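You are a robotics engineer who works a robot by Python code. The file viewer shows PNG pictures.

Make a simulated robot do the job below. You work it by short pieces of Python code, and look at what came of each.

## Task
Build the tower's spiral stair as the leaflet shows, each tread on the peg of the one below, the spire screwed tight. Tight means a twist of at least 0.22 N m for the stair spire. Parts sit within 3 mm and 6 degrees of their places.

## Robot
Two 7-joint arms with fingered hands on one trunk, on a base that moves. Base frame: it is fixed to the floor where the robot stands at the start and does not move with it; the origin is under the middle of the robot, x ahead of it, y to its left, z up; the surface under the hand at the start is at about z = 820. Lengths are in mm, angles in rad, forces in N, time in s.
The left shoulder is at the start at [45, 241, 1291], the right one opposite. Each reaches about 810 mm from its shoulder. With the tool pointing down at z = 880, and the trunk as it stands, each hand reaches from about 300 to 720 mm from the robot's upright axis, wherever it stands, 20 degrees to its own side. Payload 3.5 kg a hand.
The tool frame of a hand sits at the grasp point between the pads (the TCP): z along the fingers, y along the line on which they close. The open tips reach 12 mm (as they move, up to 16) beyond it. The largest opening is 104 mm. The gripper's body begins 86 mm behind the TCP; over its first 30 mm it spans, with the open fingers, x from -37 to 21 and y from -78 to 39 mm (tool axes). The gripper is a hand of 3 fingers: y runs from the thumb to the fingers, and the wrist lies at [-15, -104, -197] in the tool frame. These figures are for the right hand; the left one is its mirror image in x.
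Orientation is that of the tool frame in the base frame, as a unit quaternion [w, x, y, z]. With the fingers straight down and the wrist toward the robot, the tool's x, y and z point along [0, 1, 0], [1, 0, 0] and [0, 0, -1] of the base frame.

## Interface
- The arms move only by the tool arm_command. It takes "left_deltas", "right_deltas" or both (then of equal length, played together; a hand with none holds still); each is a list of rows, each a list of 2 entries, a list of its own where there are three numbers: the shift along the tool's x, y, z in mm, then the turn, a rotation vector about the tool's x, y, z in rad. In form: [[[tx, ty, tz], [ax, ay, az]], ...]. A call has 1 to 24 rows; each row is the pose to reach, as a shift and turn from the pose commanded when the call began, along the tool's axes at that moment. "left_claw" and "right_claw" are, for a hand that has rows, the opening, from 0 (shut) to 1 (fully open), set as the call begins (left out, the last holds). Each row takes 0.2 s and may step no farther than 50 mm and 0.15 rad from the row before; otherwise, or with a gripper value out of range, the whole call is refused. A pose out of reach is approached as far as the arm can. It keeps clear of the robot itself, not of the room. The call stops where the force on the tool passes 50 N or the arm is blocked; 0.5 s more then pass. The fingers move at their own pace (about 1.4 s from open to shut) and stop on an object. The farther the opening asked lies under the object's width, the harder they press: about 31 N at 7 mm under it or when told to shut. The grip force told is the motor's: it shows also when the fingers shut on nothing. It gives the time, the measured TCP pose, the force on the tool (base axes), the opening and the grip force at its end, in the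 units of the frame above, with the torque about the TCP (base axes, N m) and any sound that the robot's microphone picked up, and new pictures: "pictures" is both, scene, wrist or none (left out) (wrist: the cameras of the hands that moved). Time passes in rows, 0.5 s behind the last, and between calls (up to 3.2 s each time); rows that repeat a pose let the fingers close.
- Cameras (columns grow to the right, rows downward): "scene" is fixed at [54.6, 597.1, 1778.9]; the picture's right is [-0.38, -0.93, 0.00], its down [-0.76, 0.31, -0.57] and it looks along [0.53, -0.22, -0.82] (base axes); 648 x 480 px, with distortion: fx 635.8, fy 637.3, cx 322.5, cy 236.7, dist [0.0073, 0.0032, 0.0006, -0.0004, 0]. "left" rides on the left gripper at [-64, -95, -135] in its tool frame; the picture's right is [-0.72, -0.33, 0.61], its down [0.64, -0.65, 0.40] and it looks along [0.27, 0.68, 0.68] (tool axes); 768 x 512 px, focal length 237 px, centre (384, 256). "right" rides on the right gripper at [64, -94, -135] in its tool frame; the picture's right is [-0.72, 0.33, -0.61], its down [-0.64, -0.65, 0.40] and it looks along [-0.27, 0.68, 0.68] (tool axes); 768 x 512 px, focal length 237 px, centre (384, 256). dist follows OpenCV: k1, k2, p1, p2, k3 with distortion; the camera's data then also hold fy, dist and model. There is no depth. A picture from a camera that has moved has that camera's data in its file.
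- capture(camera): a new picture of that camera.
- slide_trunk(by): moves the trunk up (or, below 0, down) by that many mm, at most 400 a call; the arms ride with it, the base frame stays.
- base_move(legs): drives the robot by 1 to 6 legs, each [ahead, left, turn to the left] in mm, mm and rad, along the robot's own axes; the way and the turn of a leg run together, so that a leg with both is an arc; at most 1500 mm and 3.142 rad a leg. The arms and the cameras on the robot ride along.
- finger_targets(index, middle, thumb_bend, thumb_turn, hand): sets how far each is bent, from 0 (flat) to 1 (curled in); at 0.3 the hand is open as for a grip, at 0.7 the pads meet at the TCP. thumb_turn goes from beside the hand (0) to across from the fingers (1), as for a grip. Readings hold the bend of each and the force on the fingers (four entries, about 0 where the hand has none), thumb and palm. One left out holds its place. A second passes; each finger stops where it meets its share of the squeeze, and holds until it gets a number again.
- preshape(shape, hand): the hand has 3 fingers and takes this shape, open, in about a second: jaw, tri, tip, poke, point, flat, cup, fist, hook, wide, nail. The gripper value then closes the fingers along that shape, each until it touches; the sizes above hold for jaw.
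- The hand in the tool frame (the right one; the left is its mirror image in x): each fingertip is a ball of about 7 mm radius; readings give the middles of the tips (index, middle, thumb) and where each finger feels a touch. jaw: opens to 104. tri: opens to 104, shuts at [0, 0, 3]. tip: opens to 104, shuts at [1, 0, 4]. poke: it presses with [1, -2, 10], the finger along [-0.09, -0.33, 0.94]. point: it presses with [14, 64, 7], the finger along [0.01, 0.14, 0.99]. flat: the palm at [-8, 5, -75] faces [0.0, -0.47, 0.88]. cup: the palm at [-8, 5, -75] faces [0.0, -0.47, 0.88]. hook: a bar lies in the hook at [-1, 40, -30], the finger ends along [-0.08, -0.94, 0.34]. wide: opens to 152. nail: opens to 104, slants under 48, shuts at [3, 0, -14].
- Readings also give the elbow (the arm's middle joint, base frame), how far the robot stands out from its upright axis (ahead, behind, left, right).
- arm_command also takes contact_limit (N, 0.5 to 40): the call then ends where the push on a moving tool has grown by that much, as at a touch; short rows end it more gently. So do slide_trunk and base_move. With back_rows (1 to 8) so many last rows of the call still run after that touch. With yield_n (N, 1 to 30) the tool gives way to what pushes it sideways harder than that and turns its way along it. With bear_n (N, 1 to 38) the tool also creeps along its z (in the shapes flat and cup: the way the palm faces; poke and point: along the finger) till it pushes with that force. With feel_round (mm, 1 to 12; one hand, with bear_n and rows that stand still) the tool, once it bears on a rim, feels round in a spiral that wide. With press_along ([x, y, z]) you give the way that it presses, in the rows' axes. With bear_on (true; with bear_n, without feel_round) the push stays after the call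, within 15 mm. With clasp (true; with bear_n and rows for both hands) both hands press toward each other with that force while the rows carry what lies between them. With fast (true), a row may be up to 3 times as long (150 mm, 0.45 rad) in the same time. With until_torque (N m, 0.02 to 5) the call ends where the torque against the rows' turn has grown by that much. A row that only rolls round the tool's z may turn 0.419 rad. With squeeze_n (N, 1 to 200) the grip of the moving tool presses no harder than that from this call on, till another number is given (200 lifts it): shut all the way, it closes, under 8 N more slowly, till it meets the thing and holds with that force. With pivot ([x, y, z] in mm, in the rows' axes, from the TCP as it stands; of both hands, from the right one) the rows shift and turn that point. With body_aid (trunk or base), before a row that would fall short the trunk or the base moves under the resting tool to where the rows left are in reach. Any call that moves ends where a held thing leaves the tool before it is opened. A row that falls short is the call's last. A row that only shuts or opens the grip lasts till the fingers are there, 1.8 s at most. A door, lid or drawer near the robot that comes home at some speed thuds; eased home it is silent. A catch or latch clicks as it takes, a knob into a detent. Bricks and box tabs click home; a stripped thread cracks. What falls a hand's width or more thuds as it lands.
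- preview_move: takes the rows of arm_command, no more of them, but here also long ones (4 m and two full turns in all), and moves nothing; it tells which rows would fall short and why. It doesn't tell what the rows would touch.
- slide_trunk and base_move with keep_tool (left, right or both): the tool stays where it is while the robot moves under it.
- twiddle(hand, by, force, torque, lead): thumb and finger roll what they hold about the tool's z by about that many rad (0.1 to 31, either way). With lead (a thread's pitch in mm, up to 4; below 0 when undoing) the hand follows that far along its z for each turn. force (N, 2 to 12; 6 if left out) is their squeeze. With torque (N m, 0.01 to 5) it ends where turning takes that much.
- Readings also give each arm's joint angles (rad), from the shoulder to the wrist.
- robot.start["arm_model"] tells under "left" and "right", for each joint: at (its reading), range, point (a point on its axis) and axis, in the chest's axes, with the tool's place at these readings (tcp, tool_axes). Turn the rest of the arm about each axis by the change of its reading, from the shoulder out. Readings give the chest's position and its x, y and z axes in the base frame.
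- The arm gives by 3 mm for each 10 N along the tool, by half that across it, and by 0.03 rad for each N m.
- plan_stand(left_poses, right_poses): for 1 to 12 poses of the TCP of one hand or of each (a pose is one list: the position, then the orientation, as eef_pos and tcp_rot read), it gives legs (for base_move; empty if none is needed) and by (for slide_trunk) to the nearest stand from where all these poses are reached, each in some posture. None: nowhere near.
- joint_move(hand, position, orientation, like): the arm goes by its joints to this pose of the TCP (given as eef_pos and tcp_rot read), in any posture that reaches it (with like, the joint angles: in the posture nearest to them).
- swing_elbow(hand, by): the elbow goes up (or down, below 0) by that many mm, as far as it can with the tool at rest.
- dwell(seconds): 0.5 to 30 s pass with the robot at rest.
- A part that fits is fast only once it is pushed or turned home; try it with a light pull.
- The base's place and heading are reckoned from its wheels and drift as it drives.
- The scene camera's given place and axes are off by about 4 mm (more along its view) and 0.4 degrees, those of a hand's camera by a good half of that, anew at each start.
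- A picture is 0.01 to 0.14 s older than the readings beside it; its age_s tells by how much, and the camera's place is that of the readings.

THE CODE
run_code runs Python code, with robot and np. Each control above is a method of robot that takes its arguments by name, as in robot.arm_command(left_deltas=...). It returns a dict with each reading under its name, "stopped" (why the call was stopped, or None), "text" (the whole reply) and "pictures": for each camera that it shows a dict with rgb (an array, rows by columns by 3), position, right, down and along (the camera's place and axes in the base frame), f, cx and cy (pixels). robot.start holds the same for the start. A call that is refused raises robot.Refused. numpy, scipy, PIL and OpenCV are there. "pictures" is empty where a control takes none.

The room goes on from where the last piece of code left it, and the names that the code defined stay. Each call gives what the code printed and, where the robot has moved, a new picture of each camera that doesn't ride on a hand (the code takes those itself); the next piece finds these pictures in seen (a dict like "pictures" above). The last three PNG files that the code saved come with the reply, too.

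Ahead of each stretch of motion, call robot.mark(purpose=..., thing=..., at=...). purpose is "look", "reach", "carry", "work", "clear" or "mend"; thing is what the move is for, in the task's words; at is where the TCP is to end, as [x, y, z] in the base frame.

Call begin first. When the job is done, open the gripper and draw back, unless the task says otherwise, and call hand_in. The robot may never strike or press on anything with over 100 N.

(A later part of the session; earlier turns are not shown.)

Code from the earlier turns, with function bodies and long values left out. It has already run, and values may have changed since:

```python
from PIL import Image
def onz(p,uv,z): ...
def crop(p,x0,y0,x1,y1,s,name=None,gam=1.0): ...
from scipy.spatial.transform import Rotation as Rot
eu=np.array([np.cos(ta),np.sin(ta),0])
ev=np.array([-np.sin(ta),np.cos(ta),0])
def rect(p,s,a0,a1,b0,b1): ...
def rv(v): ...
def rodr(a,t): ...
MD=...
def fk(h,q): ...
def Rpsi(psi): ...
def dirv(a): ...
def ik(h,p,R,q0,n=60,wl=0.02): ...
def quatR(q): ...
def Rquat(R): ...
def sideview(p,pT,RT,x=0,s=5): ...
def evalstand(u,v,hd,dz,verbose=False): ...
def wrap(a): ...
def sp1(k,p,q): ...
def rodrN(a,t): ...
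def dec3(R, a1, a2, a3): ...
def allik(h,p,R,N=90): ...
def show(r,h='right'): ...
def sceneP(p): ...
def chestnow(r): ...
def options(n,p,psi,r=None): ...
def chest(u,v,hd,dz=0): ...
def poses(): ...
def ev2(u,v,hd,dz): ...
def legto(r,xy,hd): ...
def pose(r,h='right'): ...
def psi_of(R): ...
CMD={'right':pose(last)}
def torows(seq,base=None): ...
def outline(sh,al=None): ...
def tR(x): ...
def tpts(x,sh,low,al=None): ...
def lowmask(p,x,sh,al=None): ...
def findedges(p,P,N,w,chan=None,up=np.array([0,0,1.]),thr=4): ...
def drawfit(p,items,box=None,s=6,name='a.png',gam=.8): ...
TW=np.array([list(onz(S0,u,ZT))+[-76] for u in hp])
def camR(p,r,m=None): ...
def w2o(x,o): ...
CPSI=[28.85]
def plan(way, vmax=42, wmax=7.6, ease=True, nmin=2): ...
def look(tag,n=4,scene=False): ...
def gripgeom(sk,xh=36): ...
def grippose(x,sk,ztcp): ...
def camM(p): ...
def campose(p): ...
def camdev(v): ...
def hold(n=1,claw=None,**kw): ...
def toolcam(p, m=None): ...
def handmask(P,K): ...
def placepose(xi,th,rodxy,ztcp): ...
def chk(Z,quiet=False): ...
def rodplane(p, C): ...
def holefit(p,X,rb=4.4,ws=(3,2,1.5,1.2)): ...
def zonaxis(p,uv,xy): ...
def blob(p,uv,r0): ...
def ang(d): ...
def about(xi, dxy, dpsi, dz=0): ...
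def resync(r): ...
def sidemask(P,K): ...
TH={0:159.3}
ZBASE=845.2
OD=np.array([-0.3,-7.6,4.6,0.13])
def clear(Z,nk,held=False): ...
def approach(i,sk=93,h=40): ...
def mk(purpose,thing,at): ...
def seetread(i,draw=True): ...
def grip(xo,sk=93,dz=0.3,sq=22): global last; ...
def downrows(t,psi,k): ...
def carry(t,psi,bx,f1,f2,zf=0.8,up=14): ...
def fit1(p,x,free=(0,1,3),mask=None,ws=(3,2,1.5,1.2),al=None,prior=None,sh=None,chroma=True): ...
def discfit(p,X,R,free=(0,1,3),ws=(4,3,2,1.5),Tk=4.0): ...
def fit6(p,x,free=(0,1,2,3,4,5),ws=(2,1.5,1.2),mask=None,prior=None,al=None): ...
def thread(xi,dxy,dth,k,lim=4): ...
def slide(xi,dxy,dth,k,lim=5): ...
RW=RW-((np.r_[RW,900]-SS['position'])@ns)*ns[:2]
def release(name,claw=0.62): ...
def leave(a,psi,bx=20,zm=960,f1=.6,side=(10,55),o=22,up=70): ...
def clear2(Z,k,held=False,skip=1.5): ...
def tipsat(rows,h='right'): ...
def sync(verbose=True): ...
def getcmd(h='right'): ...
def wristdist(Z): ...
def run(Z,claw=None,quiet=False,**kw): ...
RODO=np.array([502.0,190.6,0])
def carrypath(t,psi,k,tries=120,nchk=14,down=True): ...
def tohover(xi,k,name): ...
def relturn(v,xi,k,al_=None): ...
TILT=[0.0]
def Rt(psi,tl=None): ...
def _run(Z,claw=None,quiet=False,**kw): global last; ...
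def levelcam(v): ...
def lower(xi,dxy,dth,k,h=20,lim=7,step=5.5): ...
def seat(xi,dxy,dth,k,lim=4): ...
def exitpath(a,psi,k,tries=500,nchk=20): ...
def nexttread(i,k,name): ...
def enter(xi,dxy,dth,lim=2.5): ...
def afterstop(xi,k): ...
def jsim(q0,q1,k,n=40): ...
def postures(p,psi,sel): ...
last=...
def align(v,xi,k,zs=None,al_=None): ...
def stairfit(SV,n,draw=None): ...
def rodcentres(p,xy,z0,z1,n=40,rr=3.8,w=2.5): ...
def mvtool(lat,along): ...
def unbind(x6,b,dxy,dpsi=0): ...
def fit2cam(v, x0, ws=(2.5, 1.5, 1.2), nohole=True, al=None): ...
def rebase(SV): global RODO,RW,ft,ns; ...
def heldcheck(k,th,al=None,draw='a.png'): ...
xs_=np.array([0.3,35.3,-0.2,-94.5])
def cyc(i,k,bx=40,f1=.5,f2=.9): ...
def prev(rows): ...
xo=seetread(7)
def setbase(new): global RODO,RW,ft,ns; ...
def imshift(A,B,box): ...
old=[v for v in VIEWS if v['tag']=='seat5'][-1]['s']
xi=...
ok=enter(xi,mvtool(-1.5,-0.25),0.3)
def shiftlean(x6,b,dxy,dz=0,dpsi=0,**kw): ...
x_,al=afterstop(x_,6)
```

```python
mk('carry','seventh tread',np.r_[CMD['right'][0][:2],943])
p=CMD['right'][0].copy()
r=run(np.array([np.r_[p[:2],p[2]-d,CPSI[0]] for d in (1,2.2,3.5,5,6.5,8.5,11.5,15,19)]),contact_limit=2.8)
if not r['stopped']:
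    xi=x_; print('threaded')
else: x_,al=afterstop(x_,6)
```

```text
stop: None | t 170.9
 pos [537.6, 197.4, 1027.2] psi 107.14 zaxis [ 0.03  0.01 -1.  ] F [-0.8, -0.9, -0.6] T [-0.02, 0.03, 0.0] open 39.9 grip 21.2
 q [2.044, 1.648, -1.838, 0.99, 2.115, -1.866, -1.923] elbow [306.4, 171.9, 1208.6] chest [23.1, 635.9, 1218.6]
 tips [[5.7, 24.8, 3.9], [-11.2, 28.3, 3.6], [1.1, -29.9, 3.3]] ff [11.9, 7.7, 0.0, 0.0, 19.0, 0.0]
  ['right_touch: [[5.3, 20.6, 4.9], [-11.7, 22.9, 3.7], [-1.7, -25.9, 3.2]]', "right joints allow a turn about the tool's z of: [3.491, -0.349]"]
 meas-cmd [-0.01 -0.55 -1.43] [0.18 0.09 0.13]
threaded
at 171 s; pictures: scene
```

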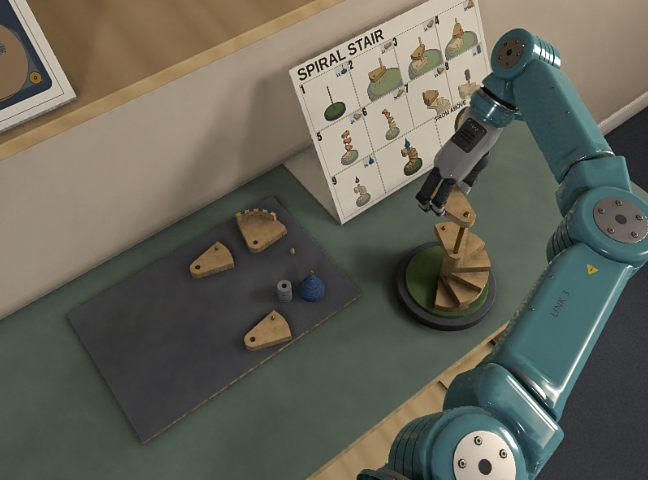

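```python
def lower2(xi,dth,k,tilt=0,h=20,lim=7,step=5.5,al=None):
    ht=np.array([xi[1],xi[0],-xi[2]+7]); p0=CMD['right'][0]; ps=CPSI[0]; b0=TILT[0]; H=p0+Rt(ps)@ht
    zH=ZBASE+14*(k+1)-7+h; n=min(24,max(2,int(np.ceil((H[2]-zH)/step)))); Z=[]
    for i in range(1,n+1):
        f=min(1,i/5); b=b0+(tilt-b0)*f
        Z.append(np.r_[np.r_[H[:2],H[2]+(zH-H[2])*i/n]-Rt(ps+dth*f,b)@ht,ps+dth*f,b])
    r=run(np.array(Z),contact_limit=lim)
    v=look(f'low{k}',scene=True); camdev(v); pl,T=levelcam(v)
    x_,inf=fit6(pl,np.r_[xi[:4],0,0],ws=(3,2,1.5),mask=sidemask,al=al); print(' 6dof',x_)
    x4,dth=relturn(v,xi,k,al)
    a=drawfit(pl,[(inf['uv'],(0,255,255))],box=[250,225,420,405],s=5,name=None); b=crop(v['s'],395,190,515,340,6,None,.8)
    Image.fromarray(np.hstack([a,b])).save('a.png')
    return x4,dth
x4,dth=lower2(xi,1.2,6,tilt=0); print(x4,dth)
```

```text
stop: None | t 173.9
 pos [537.2, 199.3, 962.9] psi 108.19 zaxis [ 0.  0. -1.] F [-1.8, -1.5, 0.2] T [-0.02, 0.03, 0.02] open 38.8 grip 20.4
 q [1.88, 1.597, -1.991, 0.942, 2.269, -1.695, -2.07] elbow [318.3, 178.8, 1209.6] chest [22.9, 635.8, 1218.6]
 tips [[6.4, 23.0, 4.1], [-11.2, 28.3, 3.6], [0.8, -30.8, 2.9]] ff [11.2, 8.3, 0.0, 0.1, 19.6, 0.0]
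  ['right_touch: [[6.4, 20.3, 3.8], [-12.4, 23.3, 3.8], [-0.7, -25.5, 3.6]]', "right joints allow a turn about the tool's z of: [4.538, -1.222]"]
 meas-cmd [-0.44  0.56 -0.77] [ 0.02 -0.11 -0.02]
 cam-cmd [1.26 0.79 0.33] [-0.05 -0.17 -0.22]
 6dof [ -1.34  36.5    3.33 -99.43  -5.92  -5.89]
 in hand [  0.26  35.76  -0.47 -95.49] by own peg -96.06 r 46.4 | top tread [ -0.21  35.84 -34.47 228.44] med 0.26 turn needed: outline -0.07 peg 0.50; by record -0.62
[  0.26  35.76  -0.47 -95.49   0.     0.  ] 0.2141827126984026
at 174 s; pictures: scene, a.png
```

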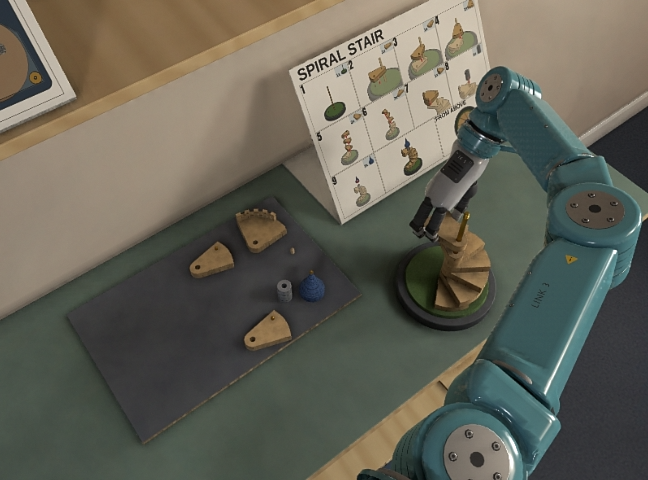

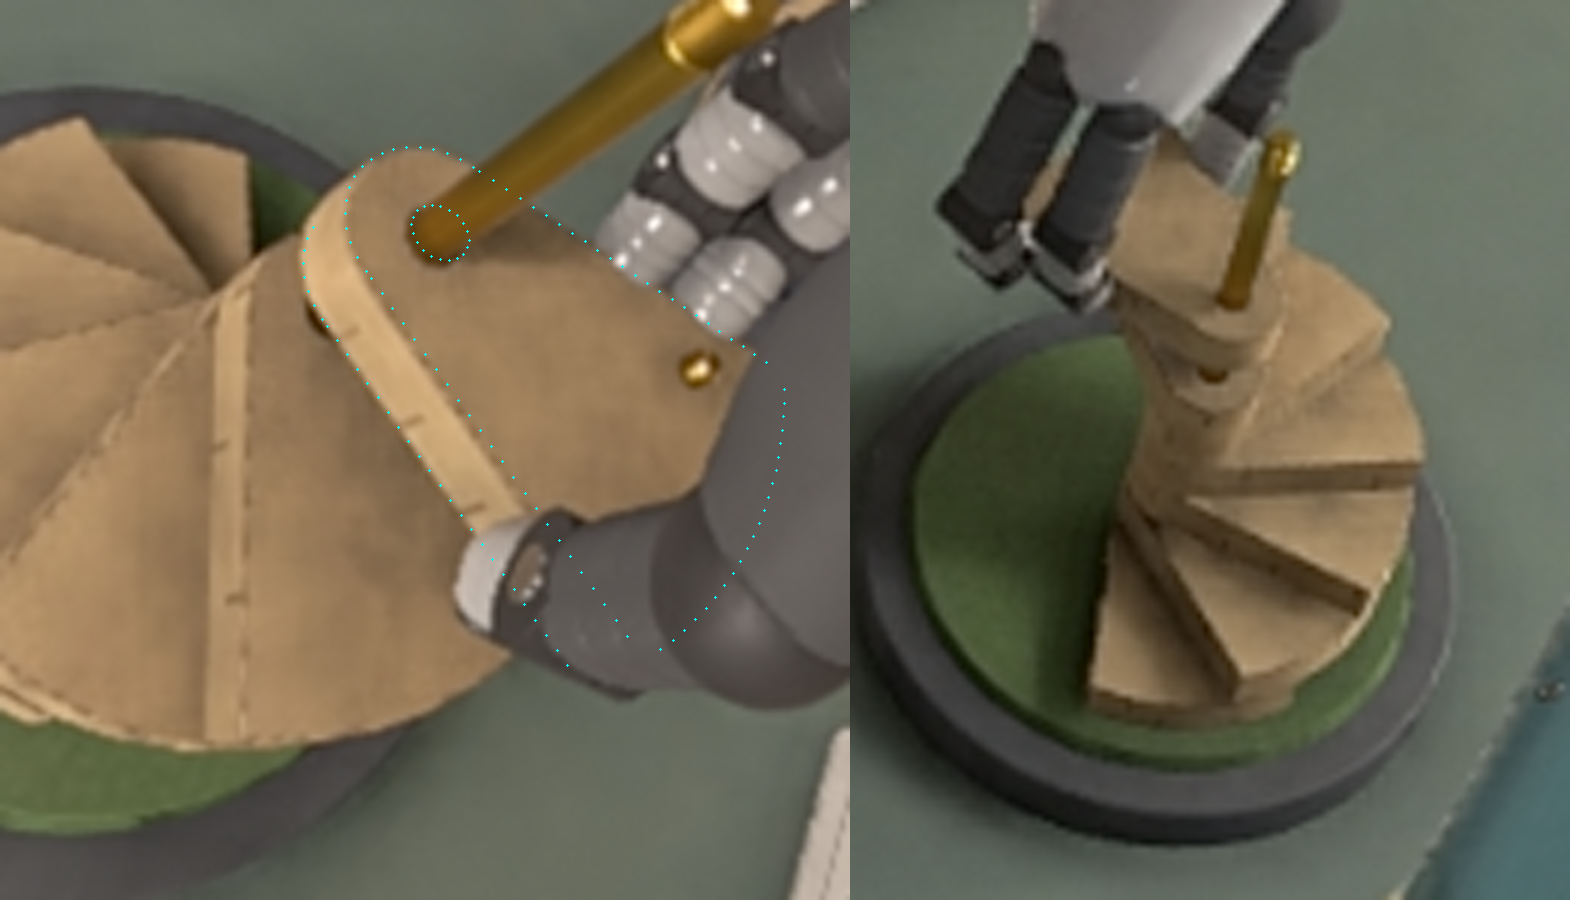

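```python
r=seat(x4,[0,0],0.2,6)
heldcheck(6,372.5,draw='b.png')
```

```text
stop: stopped in row 12 (right hand): the force on the tool changed by as much as was asked; the commanded pose now lies on the row's line, as far along as the tool got | t 177.0
 pos [536.9, 198.9, 942.9] psi 108.64 zaxis [ 0.  0. -1.] F [-0.4, -0.2, 1.4] T [-0.02, 0.04, 0.01] open 38.7 grip 21.1
 q [1.817, 1.573, -2.035, 0.918, 2.335, -1.644, -2.133] elbow [325.5, 181.4, 1207.3] chest [22.9, 636.0, 1218.6]
 tips [[6.4, 23.0, 4.1], [-11.2, 28.3, 3.6], [-0.7, -30.7, 3.0]] ff [11.4, 8.4, 0.0, 0.0, 19.6, 0.0]
  ['right_touch: [[6.0, 19.6, 4.0], [-12.6, 22.6, 4.4], [-0.9, -26.2, 2.3]]', "right joints allow a turn about the tool's z of: [1.571, -1.047]", "stopped in row 12 (right hand): the force on the tool changed by as much as was asked; the commanded pose now lies on the row's line, as far along as the tool got"]
 meas-cmd [-0.7   0.04  2.73] [ 0.13 -0.09  0.23]
 sync: moved [-0.02 -0.11  2.83] psi 108.41 -> 108.40 tilt [-0.02 -0.04  0.  ]
 seat expected 943.7, now 942.9
 cam-cmd [ 0.11  0.36 -0.21] [-0.06 -0.04  0.2 ]
 held [  3.08  35.6   -3.28 -96.66] lower [  3.08  35.6  -17.81 228.67] step: 14.5 mm 34.7 deg
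held by scene [501.72 193.44 942.62 378.57] nominal z 938.6 med 0.18 n 45
 peg angle 16.72 r 46.40
at 177 s; pictures: scene, a.png, b.png
```

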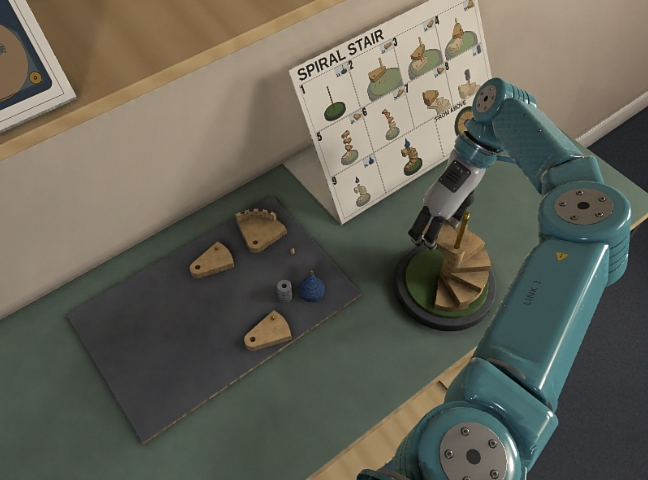

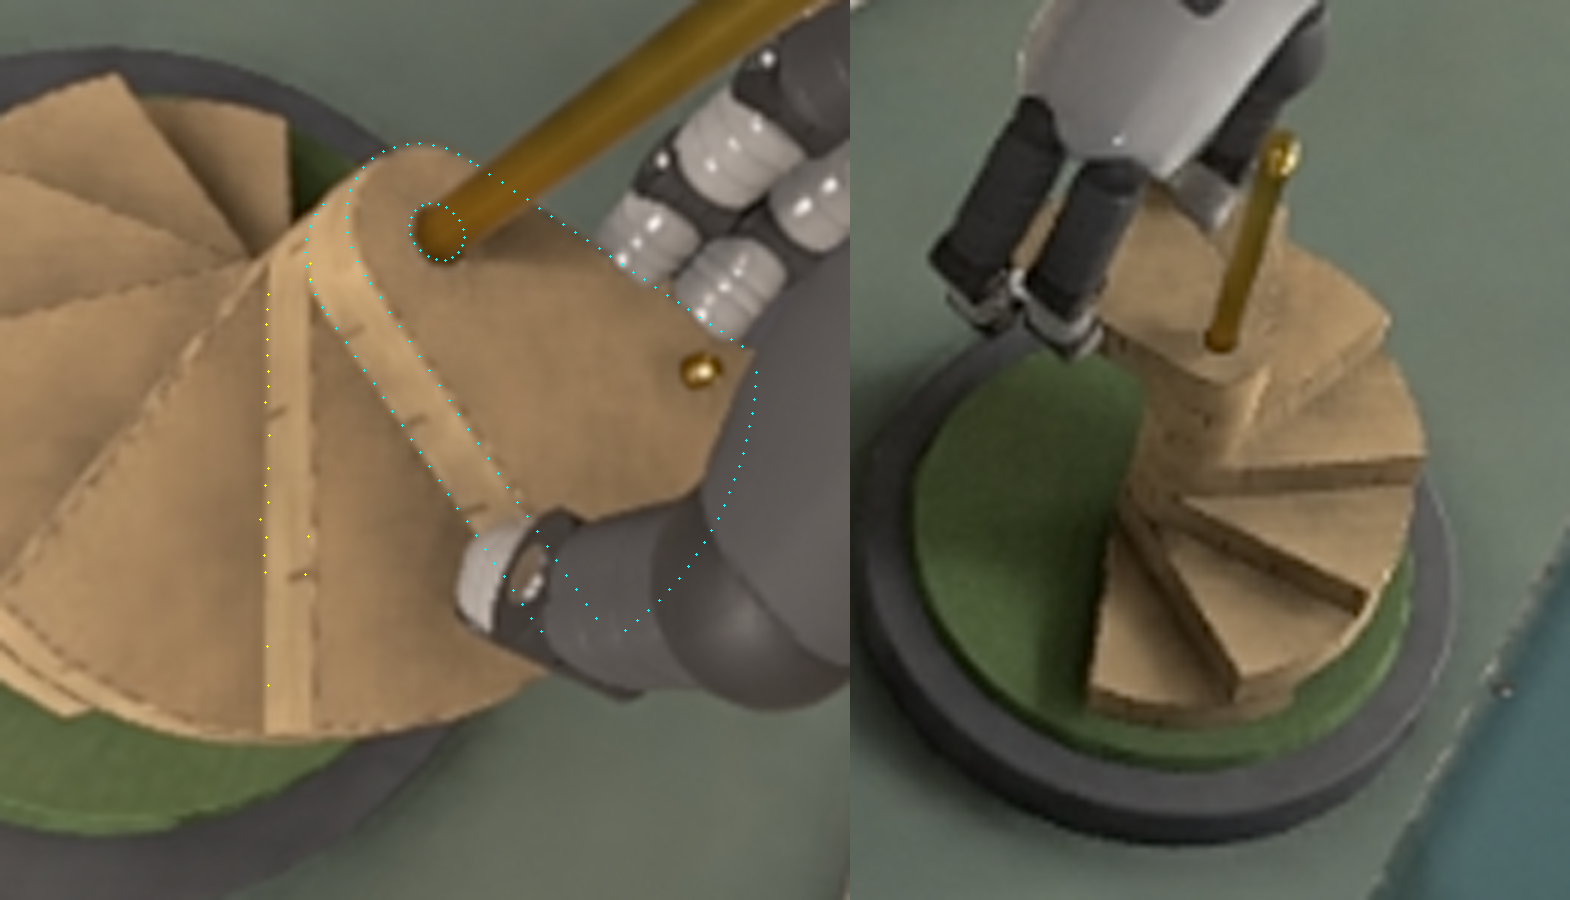

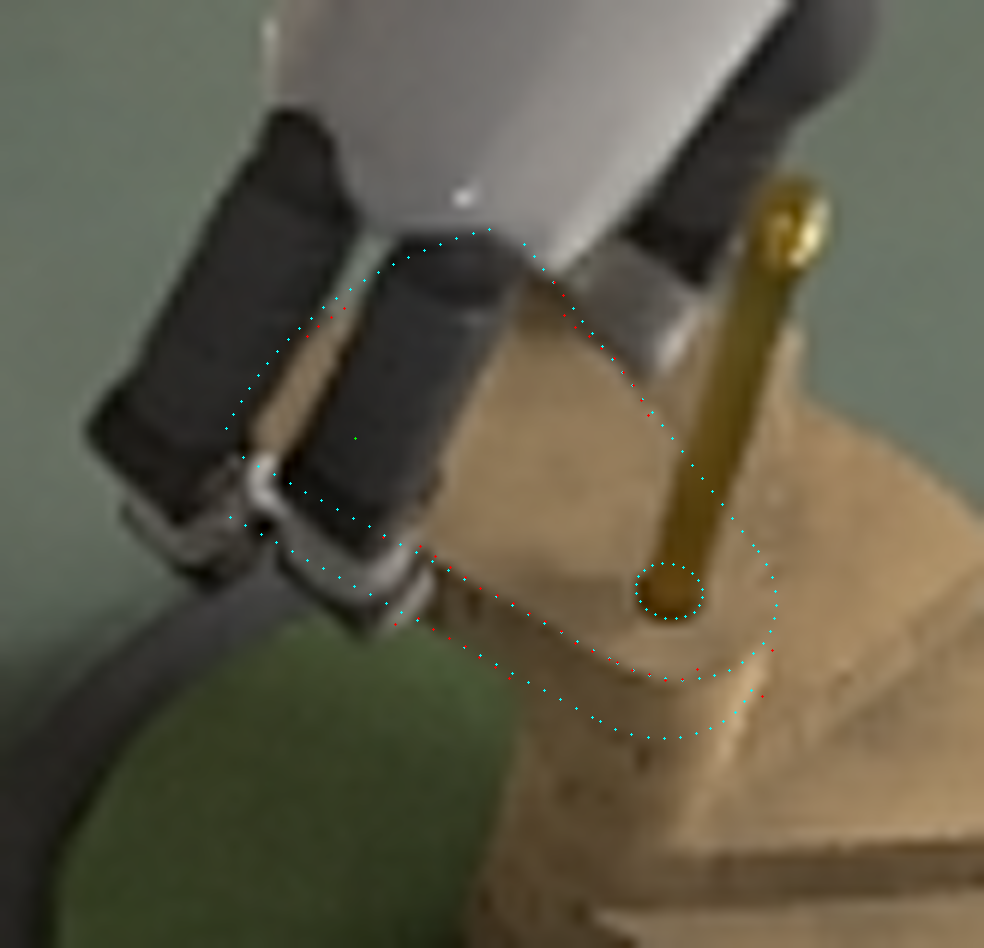

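```python
TH[6]=372.5
st=robot.start
print(st['chest position'],st['chest axes'],st['trunk travel left (down, up)'],st['robot x, y, heading'])
print(last['chest position'],last['chest axes'],last['robot x, y, heading'])
x,y,h=last['robot x, y, heading']; Rh=rv([0,0,h]); c,Rc=chestnow(last); print(Rh.T@(c-[x,y,0]),np.degrees(Rot.from_matrix(Rh.T@Rc).as_rotvec()))
print(MD['right']['pt'],MD['right']['ax'],MD['right']['at'],MD['right']['tcp'],MD['right']['R'])
print('u,v robot',np.r_[x,y,0]@eu,np.r_[x,y,0]@ev,'rod',RODO@eu,RODO@ev)
for nm,p_ in (('t6',TW[6][:3]),('t0',TW[0][:3]),('land',[701.7,472.3,836]),('slv',[584.7,458.9,850]),('spi',[577.3,411.8,850])): q=w2o(p_,OD); print(nm,q@eu,q@ev)
def P7(p,psi):
    q=Rot.from_matrix(Rpsi(psi)).as_quat(); return [float(a) for a in np.r_[p,q[3],q[:3]]]
poses=[]
for k in (7,8):
    t,psi=placepose(xs_,336.5+36*(k-5)-360,RODO,1053.5); poses+=[P7(t,psi),P7(np.r_[t[:2],859+14*k],psi)]
for i in (6,0):
    a,psi=approach(i); poses.append(P7(a-[0,0,40],psi))
print(robot.plan_stand(right_poses=poses)['text'])
```

```text
[24.6, -0.3, 1292.6] [[0.9976, 0.0, -0.0689], [0.0, 1.0, 0.0], [0.0689, 0.0, 0.9976]] [-386.0, 368.0] [1.2, 0.0, 0.0]
[22.9, 636.0, 1218.6] [[0.8712, 0.4768, -0.1171], [-0.4801, 0.8772, -0.0001], [0.1026, 0.0563, 0.9931]] [-12.5, 615.6, 0.506]
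[  40.85    0.69 1218.6 ] [ 0.01  6.72 -0.3 ]
[[  20.  -173.5    0. ]
 [  20.  -240.5    0. ]
 [ 110.1 -244.7   -7.3]
 [ 322.1 -226.5  -17.7]
 [ 346.4 -138.3    2.3]
 [ 337.2   45.2   47.8]
 [ 373.3   45.2    6.3]] [[ 0.   -1.    0.  ]
 [-0.08  0.   -1.  ]
 [ 1.   -0.05 -0.08]
 [ 0.07 -0.24  0.97]
 [-0.05  0.97  0.24]
 [-0.75  0.12 -0.65]
 [ 0.66 -0.   -0.76]] [ 1.49  0.05 -1.33  1.68 -2.36  1.79 -1.69] [ 455.    60.3 -141.7] [[ 0.    1.    0.07]
 [ 1.   -0.    0.  ]
 [ 0.    0.07 -1.  ]]
u,v robot 150.3832818279611 597.0799599271877 rod 534.069726368609 50.40330403363945
t6 815.2419169798321 373.60843384332435
t0 642.0018337483804 373.1157184163707
land 798.1830852481837 263.72745153836223
slv 681.7535451455436 281.41140447563686
spi 662.2860983133255 237.88912841113435
legs: [[0.0, -75.0, 0.0]]
by: 0.0
at 177 s; pictures: scene
```

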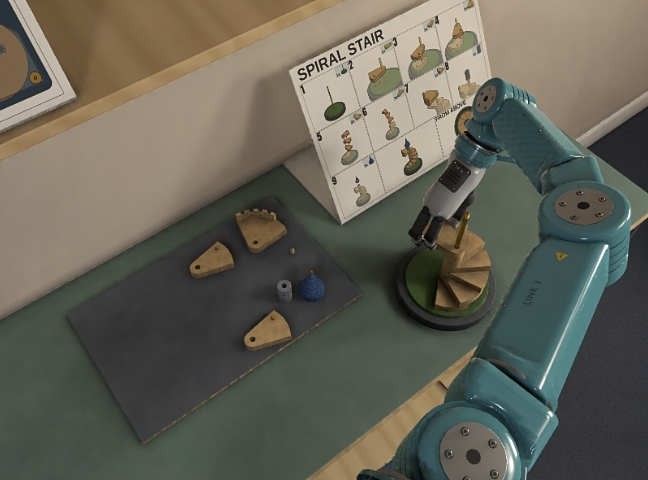

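```python
def chestat(u,v,hd,dz):
    Rh=rv([0,0,np.radians(hd)]); c=u*eu+v*ev+Rh@[max(23.4-.236*dz,0),0,1292.6+dz]
    return c,Rh@rv([0,np.radians(max(3.95-.0374*dz,0)),0])
def marg(ch,p,psi,sel=None,hand='right',N=48,full=False):
    c,Rc=ch; Q,mg,E,W=allik(hand,Rc.T@(p-c),Rc.T@Rpsi(psi),N); Ew=E@Rc.T+c
    ok=(Ew[:,2]>1000)&((Q[:,2]<.3) if hand=='right' else True)
    if sel is not None: ok&=sel(Q)
    if not ok.any(): return (-1,None,None) if full else -1
    mg=np.minimum(mg,Q[:,3]-.45)
    i=np.argmax(np.where(ok,mg,-1)); return (mg[i],Q[i],Ew[i]) if full else mg[i]
famC=lambda Q:(Q[:,5]<0)&(Q[:,4]>-.3)
PS={}
for i in (6,0):
    a,psi=approach(i); PS[f't{i}']=(a-[0,0,40],psi)
for k in (7,8):
    t,psi=placepose(xs_,336.5+36*(k-5)-360,RODO,1053.5); PS[f'h{k}']=(t,psi); PS[f's{k}']=(np.r_[t[:2],859+14*k],psi)
res=[]
for v in (600,525,450,375,300,225,150):
  for hd in (-15,0,15,30,45,60):
    for dz in (-70,0,70,140):
        ch=chestat(150,v,hd,dz); m=[marg(ch,*PS[n],famC,N=36) for n in PS]
        res.append((min(m),v,hd,dz,np.round(m,2)))
res.sort(key=lambda r:-r[0]); print(list(PS))
for r_ in res[:25]: print(r_)
```

```text
['t6', 't0', 'h7', 's7', 'h8', 's8']
(np.float64(0.5214944123845171), 375, 45, 0, array([0.87, 0.53, 0.57, 0.65, 0.52, 0.6 ]))
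(np.float64(0.44763999956151546), 300, 45, 0, array([0.69, 0.6 , 0.47, 0.58, 0.45, 0.53]))
(np.float64(0.42082447623465447), 450, 45, 0, array([0.96, 0.44, 0.49, 0.62, 0.42, 0.46]))
(np.float64(0.41857619949105507), 375, 45, 70, array([0.46, 0.8 , 0.67, 0.42, 0.61, 0.58]))
(np.float64(0.4068969034053951), 300, 60, 70, array([0.67, 0.68, 0.47, 0.41, 0.41, 0.57]))
(np.float64(0.38966320791704767), 375, 60, 70, array([0.81, 0.65, 0.39, 0.4 , 0.5 , 0.51]))
(np.float64(0.3883722051495213), 300, 45, -70, array([0.85, 0.45, 0.42, 0.44, 0.39, 0.4 ]))
(np.float64(0.3845877578441925), 450, 45, 70, array([0.59, 0.73, 0.55, 0.43, 0.49, 0.38]))
(np.float64(0.3838788884335362), 225, 45, 0, array([0.38, 0.59, 0.4 , 0.51, 0.44, 0.52]))
(np.float64(0.3814427374644964), 375, 30, -70, array([0.8 , 0.52, 0.42, 0.55, 0.38, 0.48]))
(np.float64(0.3689495304781736), 225, 60, 70, array([0.41, 0.68, 0.37, 0.47, 0.38, 0.53]))
(np.float64(0.35421766347727957), 450, 30, -70, array([0.93, 0.4 , 0.35, 0.51, 0.36, 0.46]))
(np.float64(0.34193783652464793), 225, 45, -70, array([0.76, 0.48, 0.34, 0.36, 0.36, 0.39]))
(np.float64(0.3371188558206235), 450, 30, 0, array([0.61, 0.64, 0.44, 0.56, 0.46, 0.34]))
(np.float64(0.3324265877649384), 150, 45, -70, array([0.38, 0.56, 0.33, 0.35, 0.43, 0.44]))
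(np.float64(0.33031192956550015), 375, 30, 0, array([0.44, 0.72, 0.48, 0.69, 0.33, 0.43]))
(np.float64(0.3053385375216209), 300, 30, -70, array([0.58, 0.58, 0.45, 0.61, 0.31, 0.43]))
(np.float64(0.29684497202483406), 300, 60, 0, array([1.  , 0.48, 0.3 , 0.49, 0.31, 0.4 ]))
(np.float64(0.2879246210538109), 375, 45, -70, array([0.92, 0.29, 0.41, 0.58, 0.43, 0.48]))
(np.float64(0.2682329363526428), 525, 45, 0, array([0.98, 0.42, 0.38, 0.5 , 0.27, 0.29]))
(np.float64(0.26299430122406564), 450, 60, 70, array([0.87, 0.59, 0.37, 0.26, 0.38, 0.35]))
(np.float64(0.26054032075826816), 225, 60, 0, array([0.83, 0.52, 0.27, 0.38, 0.26, 0.35]))
(np.float64(0.24715428153733926), 375, 15, -70, array([0.25, 0.67, 0.41, 0.54, 0.26, 0.36]))
(np.float64(0.2446326119672495), 525, 30, 0, array([0.67, 0.59, 0.37, 0.4 , 0.26, 0.24]))
(np.float64(0.2363610390807609), 525, 30, -70, array([0.97, 0.34, 0.29, 0.45, 0.24, 0.3 ]))
at 177 s; pictures: none, as the robot has not moved
```

```python
LH=w2o([701.7,472.3,836.1],OD); LB=-34.0; LF=138.5
def landpose(hole,bis,off,z):   # fingers on the hub, thumb on the arc
    th=bis+off; return np.r_[hole[:2]+24*dirv(th)[:2],z],th+180
for stand in ((150,375,45,0),(150,400,45,0),(155,350,45,-30),(150,400,38,0),(150,450,45,0),(150,400,50,0)):
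    ch=chestat(*stand); print(stand,[round(marg(ch,*PS[n],famC),2) for n in PS])
    for off in (-30,0):
        for nm,(p_,ps_) in (('pick',landpose(LH,LB,off,841)),('hover',landpose(RODO,LF,off,1053)),('seat',landpose(RODO,LF,off,985))):
            o=[]
            for fn,sel in (('q6<0,q5>0',famC),('q6<0,q5<0',lambda Q:(Q[:,5]<0)&(Q[:,4]<=-.3)),('q6>0',lambda Q:Q[:,5]>0)):
                m,q,e=marg(ch,p_,ps_,sel,full=True)
                if m>0: o.append('%s %.2f %s'%(fn,m,np.round(q,1)))
            print('  ',off,nm,round(ps_),' | '.join(o))
```

```text
(150, 375, 45, 0) [np.float64(0.87), np.float64(0.53), np.float64(0.57), np.float64(0.62), np.float64(0.52), np.float64(0.6)]
   -30 pick 116 
   -30 hover 288 
   -30 seat 288 
   0 pick 146 
   0 hover 318 
   0 seat 318 
(150, 400, 45, 0) [np.float64(0.91), np.float64(0.5), np.float64(0.52), np.float64(0.62), np.float64(0.53), np.float64(0.6)]
   -30 pick 116 
   -30 hover 288 
   -30 seat 288 
   0 pick 146 
   0 hover 318 
   0 seat 318 
(155, 350, 45, -30) [np.float64(0.97), np.float64(0.45), np.float64(0.51), np.float64(0.58), np.float64(0.44), np.float64(0.49)]
   -30 pick 116 q6<0,q5>0 0.24 [ 1.3  0.8 -1.9  0.7  2.6 -1.1 -1.8] | q6>0 0.24 [ 1.4  0.8 -2.2  0.7 -0.2  1.   1.2]
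   -30 hover 288 
   -30 seat 288 
   0 pick 146 
   0 hover 318 
   0 seat 318 
(150, 400, 38, 0) [np.float64(0.75), np.float64(0.59), np.float64(0.54), np.float64(0.64), np.float64(0.5), np.float64(0.58)]
   -30 pick 116 
   -30 hover 288 
   -30 seat 288 q6<0,q5>0 0.07 [ 0.2  1.5 -0.6  2.4  1.  -1.9  2.8] | q6>0 0.07 [ 0.2  1.5 -0.6  2.4 -2.2  1.9 -0.3]
   0 pick 146 
   0 hover 318 
   0 seat 318 
(150, 450, 45, 0) [np.float64(0.96), np.float64(0.44), np.float64(0.5), np.float64(0.62), np.float64(0.43), np.float64(0.46)]
   -30 pick 116 
   -30 hover 288 
   -30 seat 288 q6<0,q5>0 0.05 [-0.6  2.5 -0.7  2.5  0.9 -0.8 -2.9] | q6>0 0.05 [-0.6  2.5 -0.7  2.5 -2.2  0.8  0.3]
   0 pick 146 
   0 hover 318 
   0 seat 318 
(150, 400, 50, 0) [np.float64(1.0), np.float64(0.43), np.float64(0.46), np.float64(0.59), np.float64(0.5), np.float64(0.56)]
   -30 pick 116 
   -30 hover 288 
   -30 seat 288 
   0 pick 146 
   0 hover 318 
   0 seat 318
at 177 s; pictures: none, as the robot has not moved
```

```python
def landpose2(hole,bis,z,off=52,hx=20,hy=-21):
    psi=bis+off; p=np.r_[hole[:2],z]-Rpsi(psi)@[hx,hy,0]; return p,psi
PS['Lp']=landpose2(LH,LB,841); PS['Lh']=landpose2(RODO,LF,1053); PS['Ls']=landpose2(RODO,LF,985)
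print(PS['Lp'],PS['Lh'])
res=[]
for v in (450,400,350,300,250):
  for hd in (30,38,45,52,60):
    for dz in (-40,0,40,80):
        ch=chestat(152,v,hd,dz); m=[marg(ch,*PS[n],famC,N=36) for n in PS]
        res.append((round(min(m),2),v,hd,dz,np.round(m,2)))
res.sort(key=lambda r:-r[0]); print(list(PS))
for r_ in res[:14]: print(r_)
_,v,hd,dz,_=res[0]; ch=chestat(152,v,hd,dz)
for n in PS:
    m,q,e=marg(ch,*PS[n],famC,full=True); print(n,round(m,2),q,np.round([e@eu,e@ev,e[2]]))
```

```text
(array([726.46, 452.47, 841.  ]), 18.0) (array([ 477.55,  205.38, 1053.  ]), 190.5)
['t6', 't0', 'h7', 's7', 'h8', 's8', 'Lp', 'Lh', 'Ls']
(np.float64(0.48), 400, 38, 0, array([0.76, 0.59, 0.54, 0.67, 0.52, 0.58, 0.82, 0.48, 0.52]))
(np.float64(0.48), 400, 45, 40, array([0.72, 0.65, 0.57, 0.57, 0.59, 0.61, 0.76, 0.48, 0.55]))
(np.float64(0.45), 400, 38, 40, array([0.53, 0.75, 0.56, 0.67, 0.57, 0.55, 0.6 , 0.52, 0.45]))
(np.float64(0.44), 350, 38, 0, array([0.65, 0.66, 0.57, 0.68, 0.53, 0.48, 0.78, 0.44, 0.5 ]))
(np.float64(0.43), 400, 38, -40, array([0.94, 0.44, 0.46, 0.6 , 0.43, 0.59, 0.99, 0.44, 0.48]))
(np.float64(0.43), 400, 52, 40, array([0.87, 0.57, 0.48, 0.55, 0.55, 0.57, 0.89, 0.43, 0.5 ]))
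(np.float64(0.42), 400, 45, 0, array([0.92, 0.49, 0.52, 0.65, 0.55, 0.61, 0.96, 0.42, 0.49]))
(np.float64(0.42), 350, 52, 80, array([0.54, 0.78, 0.62, 0.5 , 0.54, 0.66, 0.65, 0.42, 0.55]))
(np.float64(0.41), 400, 45, 80, array([0.45, 0.83, 0.67, 0.41, 0.6 , 0.57, 0.52, 0.52, 0.51]))
(np.float64(0.41), 350, 45, 40, array([0.61, 0.69, 0.6 , 0.63, 0.54, 0.54, 0.73, 0.41, 0.51]))
(np.float64(0.41), 300, 38, 0, array([0.49, 0.62, 0.54, 0.64, 0.42, 0.58, 0.71, 0.41, 0.47]))
(np.float64(0.4), 400, 30, -40, array([0.74, 0.56, 0.44, 0.58, 0.43, 0.45, 0.82, 0.4 , 0.49]))
(np.float64(0.39), 450, 38, 40, array([0.61, 0.68, 0.55, 0.57, 0.49, 0.48, 0.61, 0.39, 0.43]))
(np.float64(0.39), 350, 38, -40, array([0.84, 0.53, 0.51, 0.63, 0.46, 0.56, 0.96, 0.39, 0.42]))
t6 0.76 [ 1.19  0.67 -1.7   1.21  0.61 -0.84  1.45] [ 558.  131. 1177.]
t0 0.59 [ 1.14  0.83 -1.86  1.93  0.3  -1.3   1.97] [ 541.   82. 1176.]
h7 0.54 [ 0.87  1.78 -1.08  1.8   2.29 -1.47 -1.92] [ 384.  -89. 1328.]
s7 0.64 [ 0.93  1.65 -1.37  1.7   2.22 -1.28 -2.05] [ 408.  -82. 1292.]
h8 0.51 [-0.08  1.92 -0.28  1.89  2.29 -1.5  -2.37] [ 434.  -53. 1381.]
s8 0.59 [-0.54  1.84 -0.02  1.81  2.2  -1.34 -2.42] [ 461.  -47. 1339.]
Lp 0.82 [ 1.14  0.89 -1.67  1.27  0.64 -0.69  1.31] [ 539.   68. 1187.]
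Lh 0.48 [ 0.08  1.93 -0.44  2.02  2.19 -1.53 -2.47] [ 419.  -60. 1386.]
Ls 0.52 [-0.11  1.75 -0.34  1.96  2.01 -1.49 -2.44] [ 432.  -67. 1329.]
at 177 s; pictures: none, as the robot has not moved
```

```python
release('seventh tread')
mk('clear','seventh tread',CMD['right'][0]+[0,0,80])
last=r=robot.slide_trunk(by=80); show(r); sync()
v=look('after6',scene=True); SV=sceneP(v['s']); print(imshift(old,SV,(468,295,498,330))); print(stairfit(SV,7,'b.png'))
crop(v['p'],200,200,460,420,4,'a.png');
print(r['chest position'],r['chest axes'],r['trunk travel left (down, up)'])
```

```text
meas-cmd [-0.48  0.05 -0.6 ] [ 0.02 -0.11  0.24]
 released: open 65.7 F [0.3, 1.0, -0.4] [0.0, 0.1, 0.0, 0.0, 0.0, 0.1]
stop: None | t 180.3
 pos [538.5, 198.5, 1021.7] psi 108.64 zaxis [ 0.  0. -1.] F [-0.1, -0.4, -0.2] T [0.01, -0.02, -0.02] open 65.6 grip 0.0
 q [0.958, 1.492, -1.143, 0.826, 2.26, -1.689, -2.117] elbow [322.9, 185.2, 1276.3] chest [6.5, 628.1, 1297.8]
 tips [[6.8, 38.7, 3.8], [-11.1, 38.6, 4.6], [-0.1, -40.2, 2.7]] ff [0.0, 0.0, 0.1, 0.0, 0.0, 0.0]
 sync: moved [ 0.08  0.08 80.  ] psi 108.40 -> 108.40 tilt [0.02 0.04 0.  ]
[ 0.01  0.01  1.01 -0.8 ]
[158.7  195.73 232.5  268.35 300.04 337.28 373.31]
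[6.5, 628.1, 1297.8] [[0.8753, 0.4791, -0.0659], [-0.4801, 0.8772, 0.0], [0.0578, 0.0316, 0.9978]] [-393.0, 361.0]
at 180 s; pictures: scene, b.png, a.png
```

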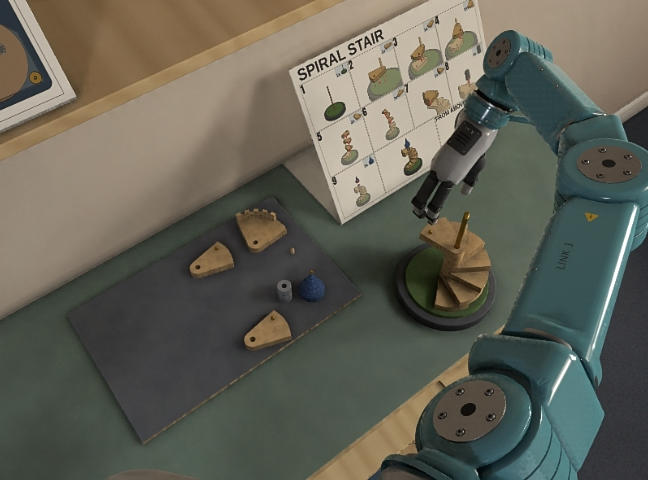

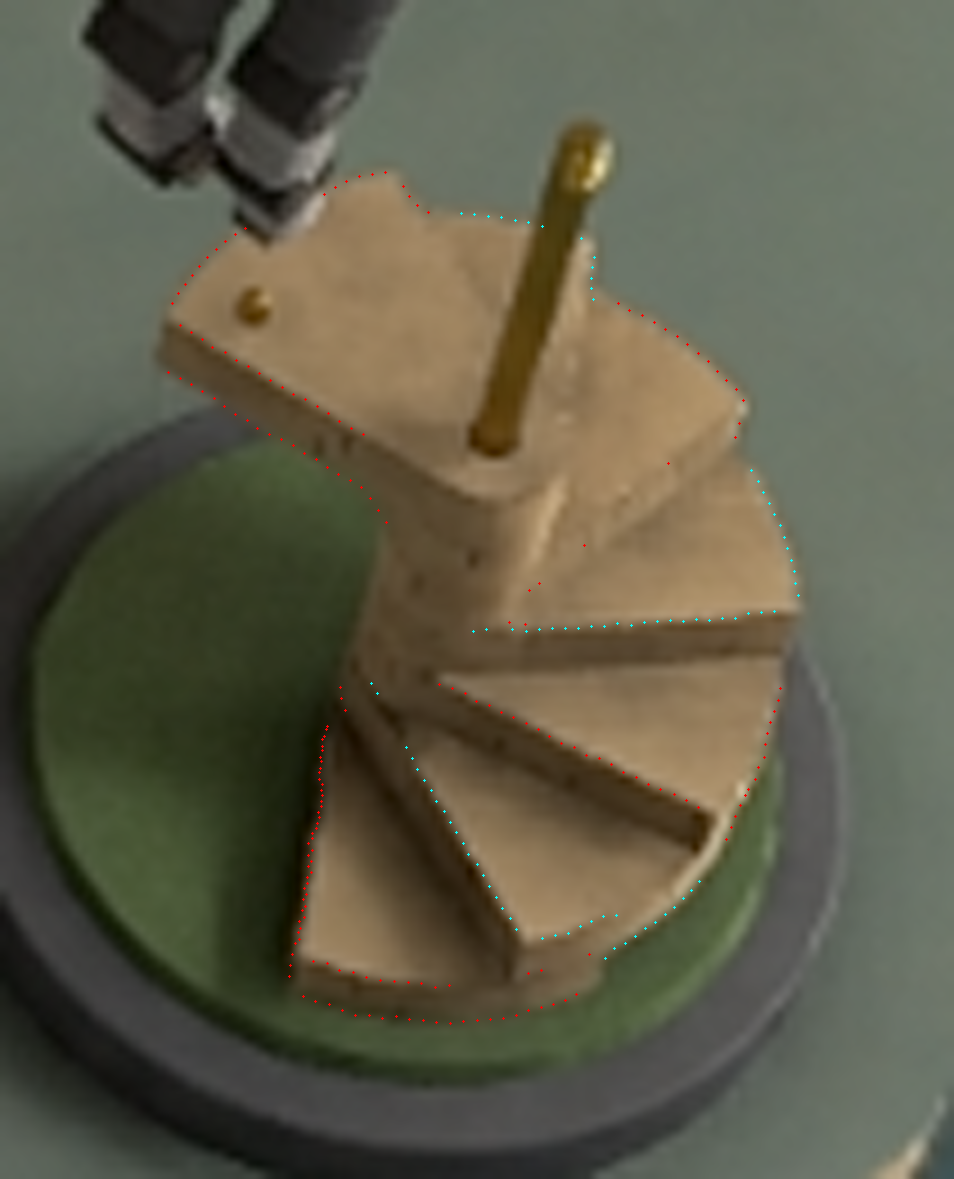

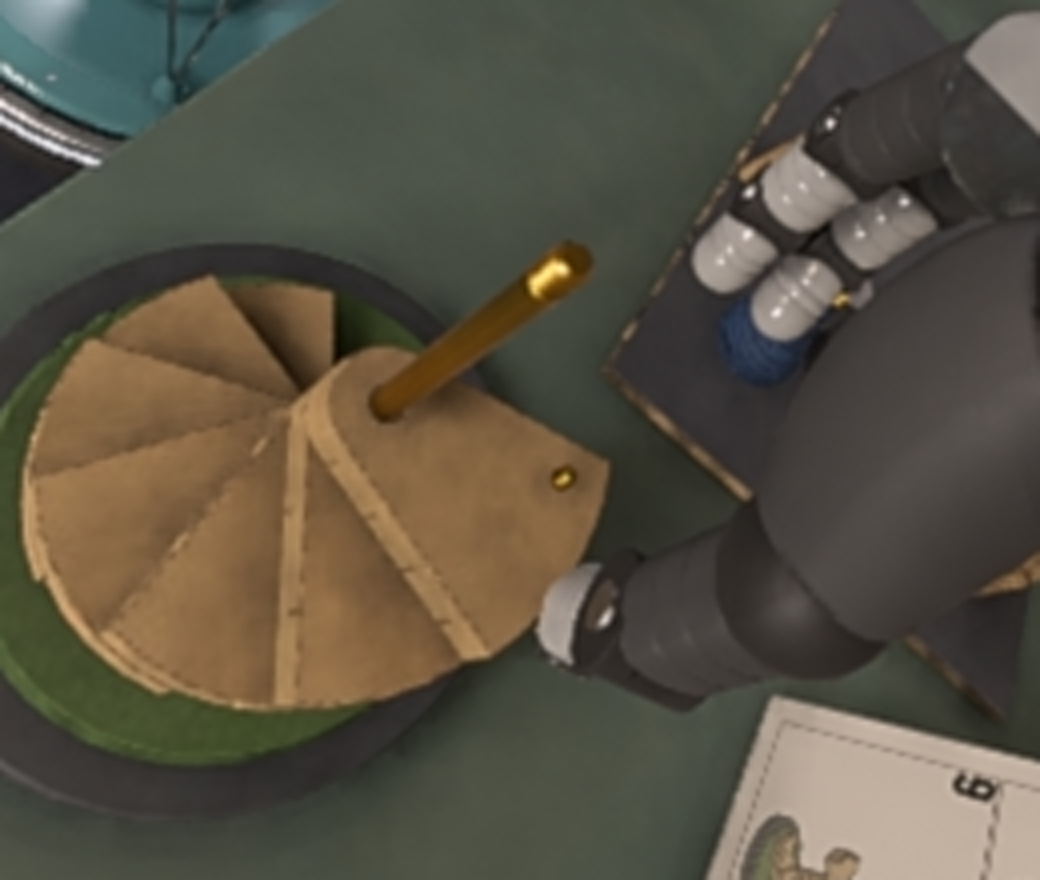

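```python
crop(SV,60,440,260,480,6,'a.png',.7)
L=robot.capture(camera='left')['pictures']['left']
Image.fromarray(np.vstack([np.clip(v['p']['rgb'],0,255).astype(np.uint8),L['rgb']])).save('b.png')
print(last['stands out'])
for u_ in ((108,479),(145,470),(180,479)):
    print([np.round(onz(SV,u_,z)) for z in (1400,1450,1500,1550,1600)])
```

```text
[374.0, 240.0, 543.0, 797.0]
[array([ 190.,  678., 1400.]), array([ 173.,  667., 1450.]), array([ 155.,  657., 1500.]), array([ 137.,  646., 1550.]), array([ 119.,  636., 1600.])]
[array([ 187.,  657., 1400.]), array([ 170.,  649., 1450.]), array([ 152.,  642., 1500.]), array([ 135.,  634., 1550.]), array([ 118.,  626., 1600.])]
[array([ 175.,  640., 1400.]), array([ 159.,  634., 1450.]), array([ 143.,  629., 1500.]), array([ 128.,  623., 1550.]), array([ 112.,  618., 1600.])]
at 180 s; pictures: a.png, b.png
```

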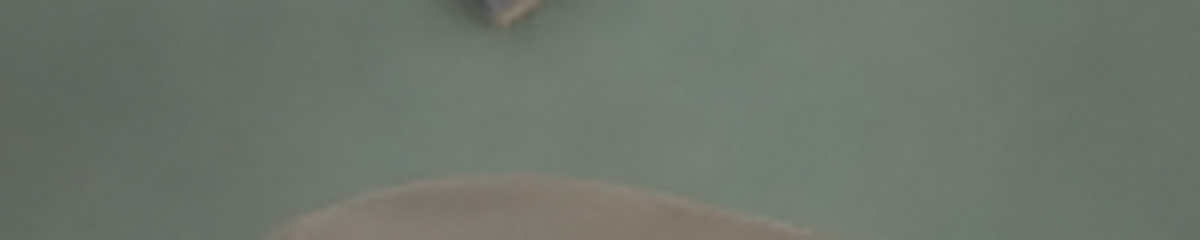

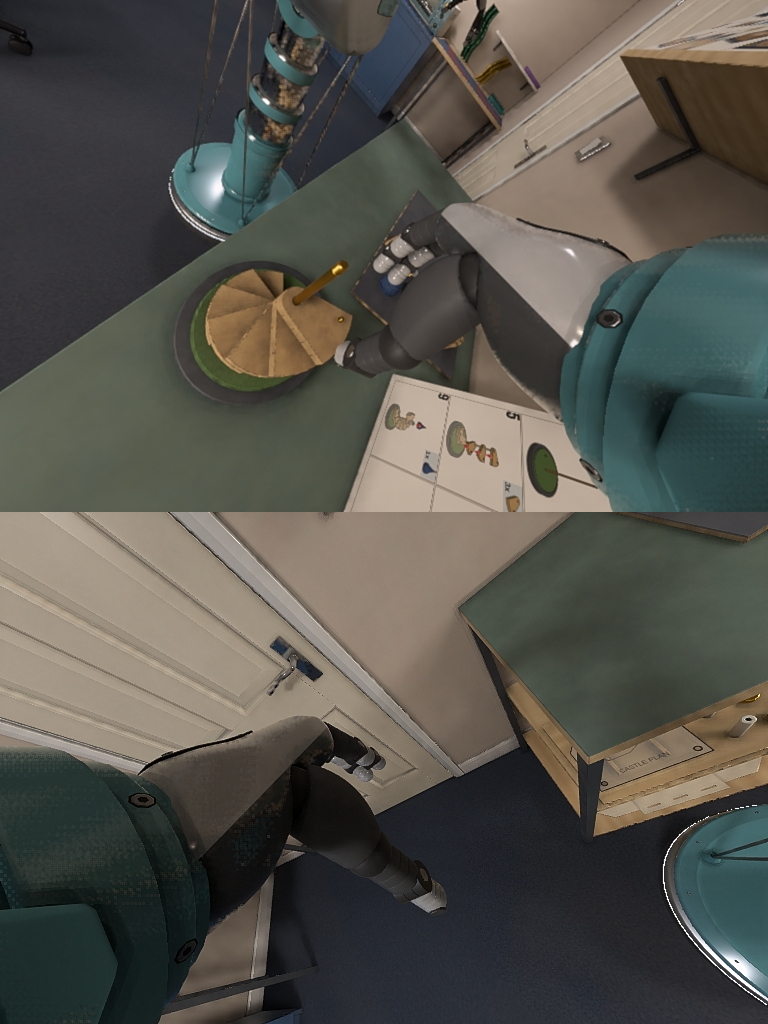

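```python
CAMP=np.array(SV['position'])
def headclear(ch):
    c,Rc=ch; H=c+Rc@[37,0,205]; out=[]
    for P_ in (np.r_[RW,1060],np.r_[RW,900],np.r_[RW+[-70,0],840],np.r_[RW+[0,70],840],np.r_[RW+[0,-70],840]):
        d=P_-CAMP; d/=np.linalg.norm(d); w=H-CAMP; out.append(np.linalg.norm(w-(w@d)*d)-100)
    return np.round(out)
res=[]
for v_ in (540,510,480,300,270,240,210,180):
  for hd in (30,38,45,52,60):
    for dz in (-40,5,40):
        ch=chestat(153,v_,hd,dz); hc=headclear(ch)
        if hc[:2].min()<5: continue
        m=[marg(ch,*PS[n],famC,N=36) for n in PS]
        res.append((round(min(m),2),v_,hd,dz,np.round(m,2),hc))
res.sort(key=lambda r:-r[0]); print(list(PS))
for r_ in res[:22]: print(*r_)
```

```text
['t6', 't0', 'h7', 's7', 'h8', 's8', 'Lp', 'Lh', 'Ls']
0.41 300 38 5 [0.46 0.63 0.54 0.65 0.42 0.57 0.69 0.41 0.46] [21. 19.  9. 39.  4.]
0.38 300 45 40 [0.46 0.68 0.52 0.65 0.5  0.61 0.67 0.38 0.47] [31. 33. 25. 51. 19.]
0.37 240 38 -40 [0.47 0.58 0.44 0.5  0.44 0.53 0.77 0.37 0.4 ] [35. 38. 30. 64. 19.]
0.36 270 38 -40 [0.6  0.58 0.46 0.52 0.38 0.52 0.84 0.36 0.39] [23. 19.  7. 41.  1.]
0.33 270 45 40 [0.33 0.68 0.48 0.63 0.49 0.61 0.61 0.37 0.47] [47. 53. 48. 74. 39.]
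0.32 480 38 5 [0.83 0.51 0.47 0.54 0.37 0.42 0.79 0.32 0.33] [42. 18. -2.  4. 17.]
0.32 480 45 40 [0.8  0.58 0.49 0.48 0.37 0.39 0.74 0.32 0.33] [ 28.   8. -10.  -1.   7.]
0.32 300 30 -40 [0.44 0.62 0.52 0.66 0.38 0.45 0.69 0.32 0.37] [ 14.   6.  -8.  26. -12.]
0.32 300 45 5 [0.68 0.6  0.47 0.58 0.44 0.53 0.86 0.32 0.39] [22. 18.  7. 36.  2.]
0.32 270 38 5 [0.32 0.63 0.51 0.62 0.43 0.61 0.62 0.41 0.48] [35. 38. 32. 61. 22.]
0.32 240 45 5 [0.45 0.58 0.4  0.52 0.43 0.52 0.74 0.32 0.39] [50. 57. 51. 81. 40.]
0.31 270 45 5 [0.58 0.59 0.43 0.54 0.43 0.52 0.81 0.31 0.38] [35. 36. 28. 58. 20.]
0.31 180 45 -40 [0.42 0.55 0.33 0.39 0.41 0.45 0.79 0.31 0.34] [ 67.  76.  73. 106.  57.]
0.3 480 30 5 [0.63 0.62 0.45 0.51 0.38 0.31 0.61 0.31 0.3 ] [ 35.  10. -11.  -3.   9.]
0.3 300 52 40 [0.67 0.64 0.46 0.59 0.42 0.54 0.83 0.3  0.4 ] [32. 32. 24. 50. 18.]
0.29 480 30 -40 [0.85 0.45 0.38 0.52 0.34 0.43 0.83 0.29 0.34] [59. 30.  8. 12. 31.]
0.29 480 45 5 [0.97 0.43 0.48 0.57 0.35 0.4  0.91 0.29 0.32] [48. 25.  5. 11. 24.]
0.29 270 30 -40 [0.29 0.63 0.58 0.63 0.43 0.49 0.62 0.37 0.42] [24. 23. 13. 47.  4.]
0.29 210 38 -40 [0.29 0.58 0.43 0.49 0.5  0.54 0.69 0.39 0.42] [51. 58. 54. 87. 39.]
0.29 210 52 40 [0.29 0.63 0.36 0.52 0.4  0.53 0.65 0.29 0.39] [ 85.  96.  94. 120.  81.]
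0.28 480 38 -40 [1.03 0.35 0.38 0.54 0.32 0.4  0.98 0.28 0.3 ] [68. 40. 18. 21. 41.]
0.28 270 52 40 [0.58 0.64 0.41 0.57 0.4  0.52 0.78 0.28 0.39] [47. 52. 46. 72. 37.]
at 180 s; pictures: none, as the robot has not moved
```

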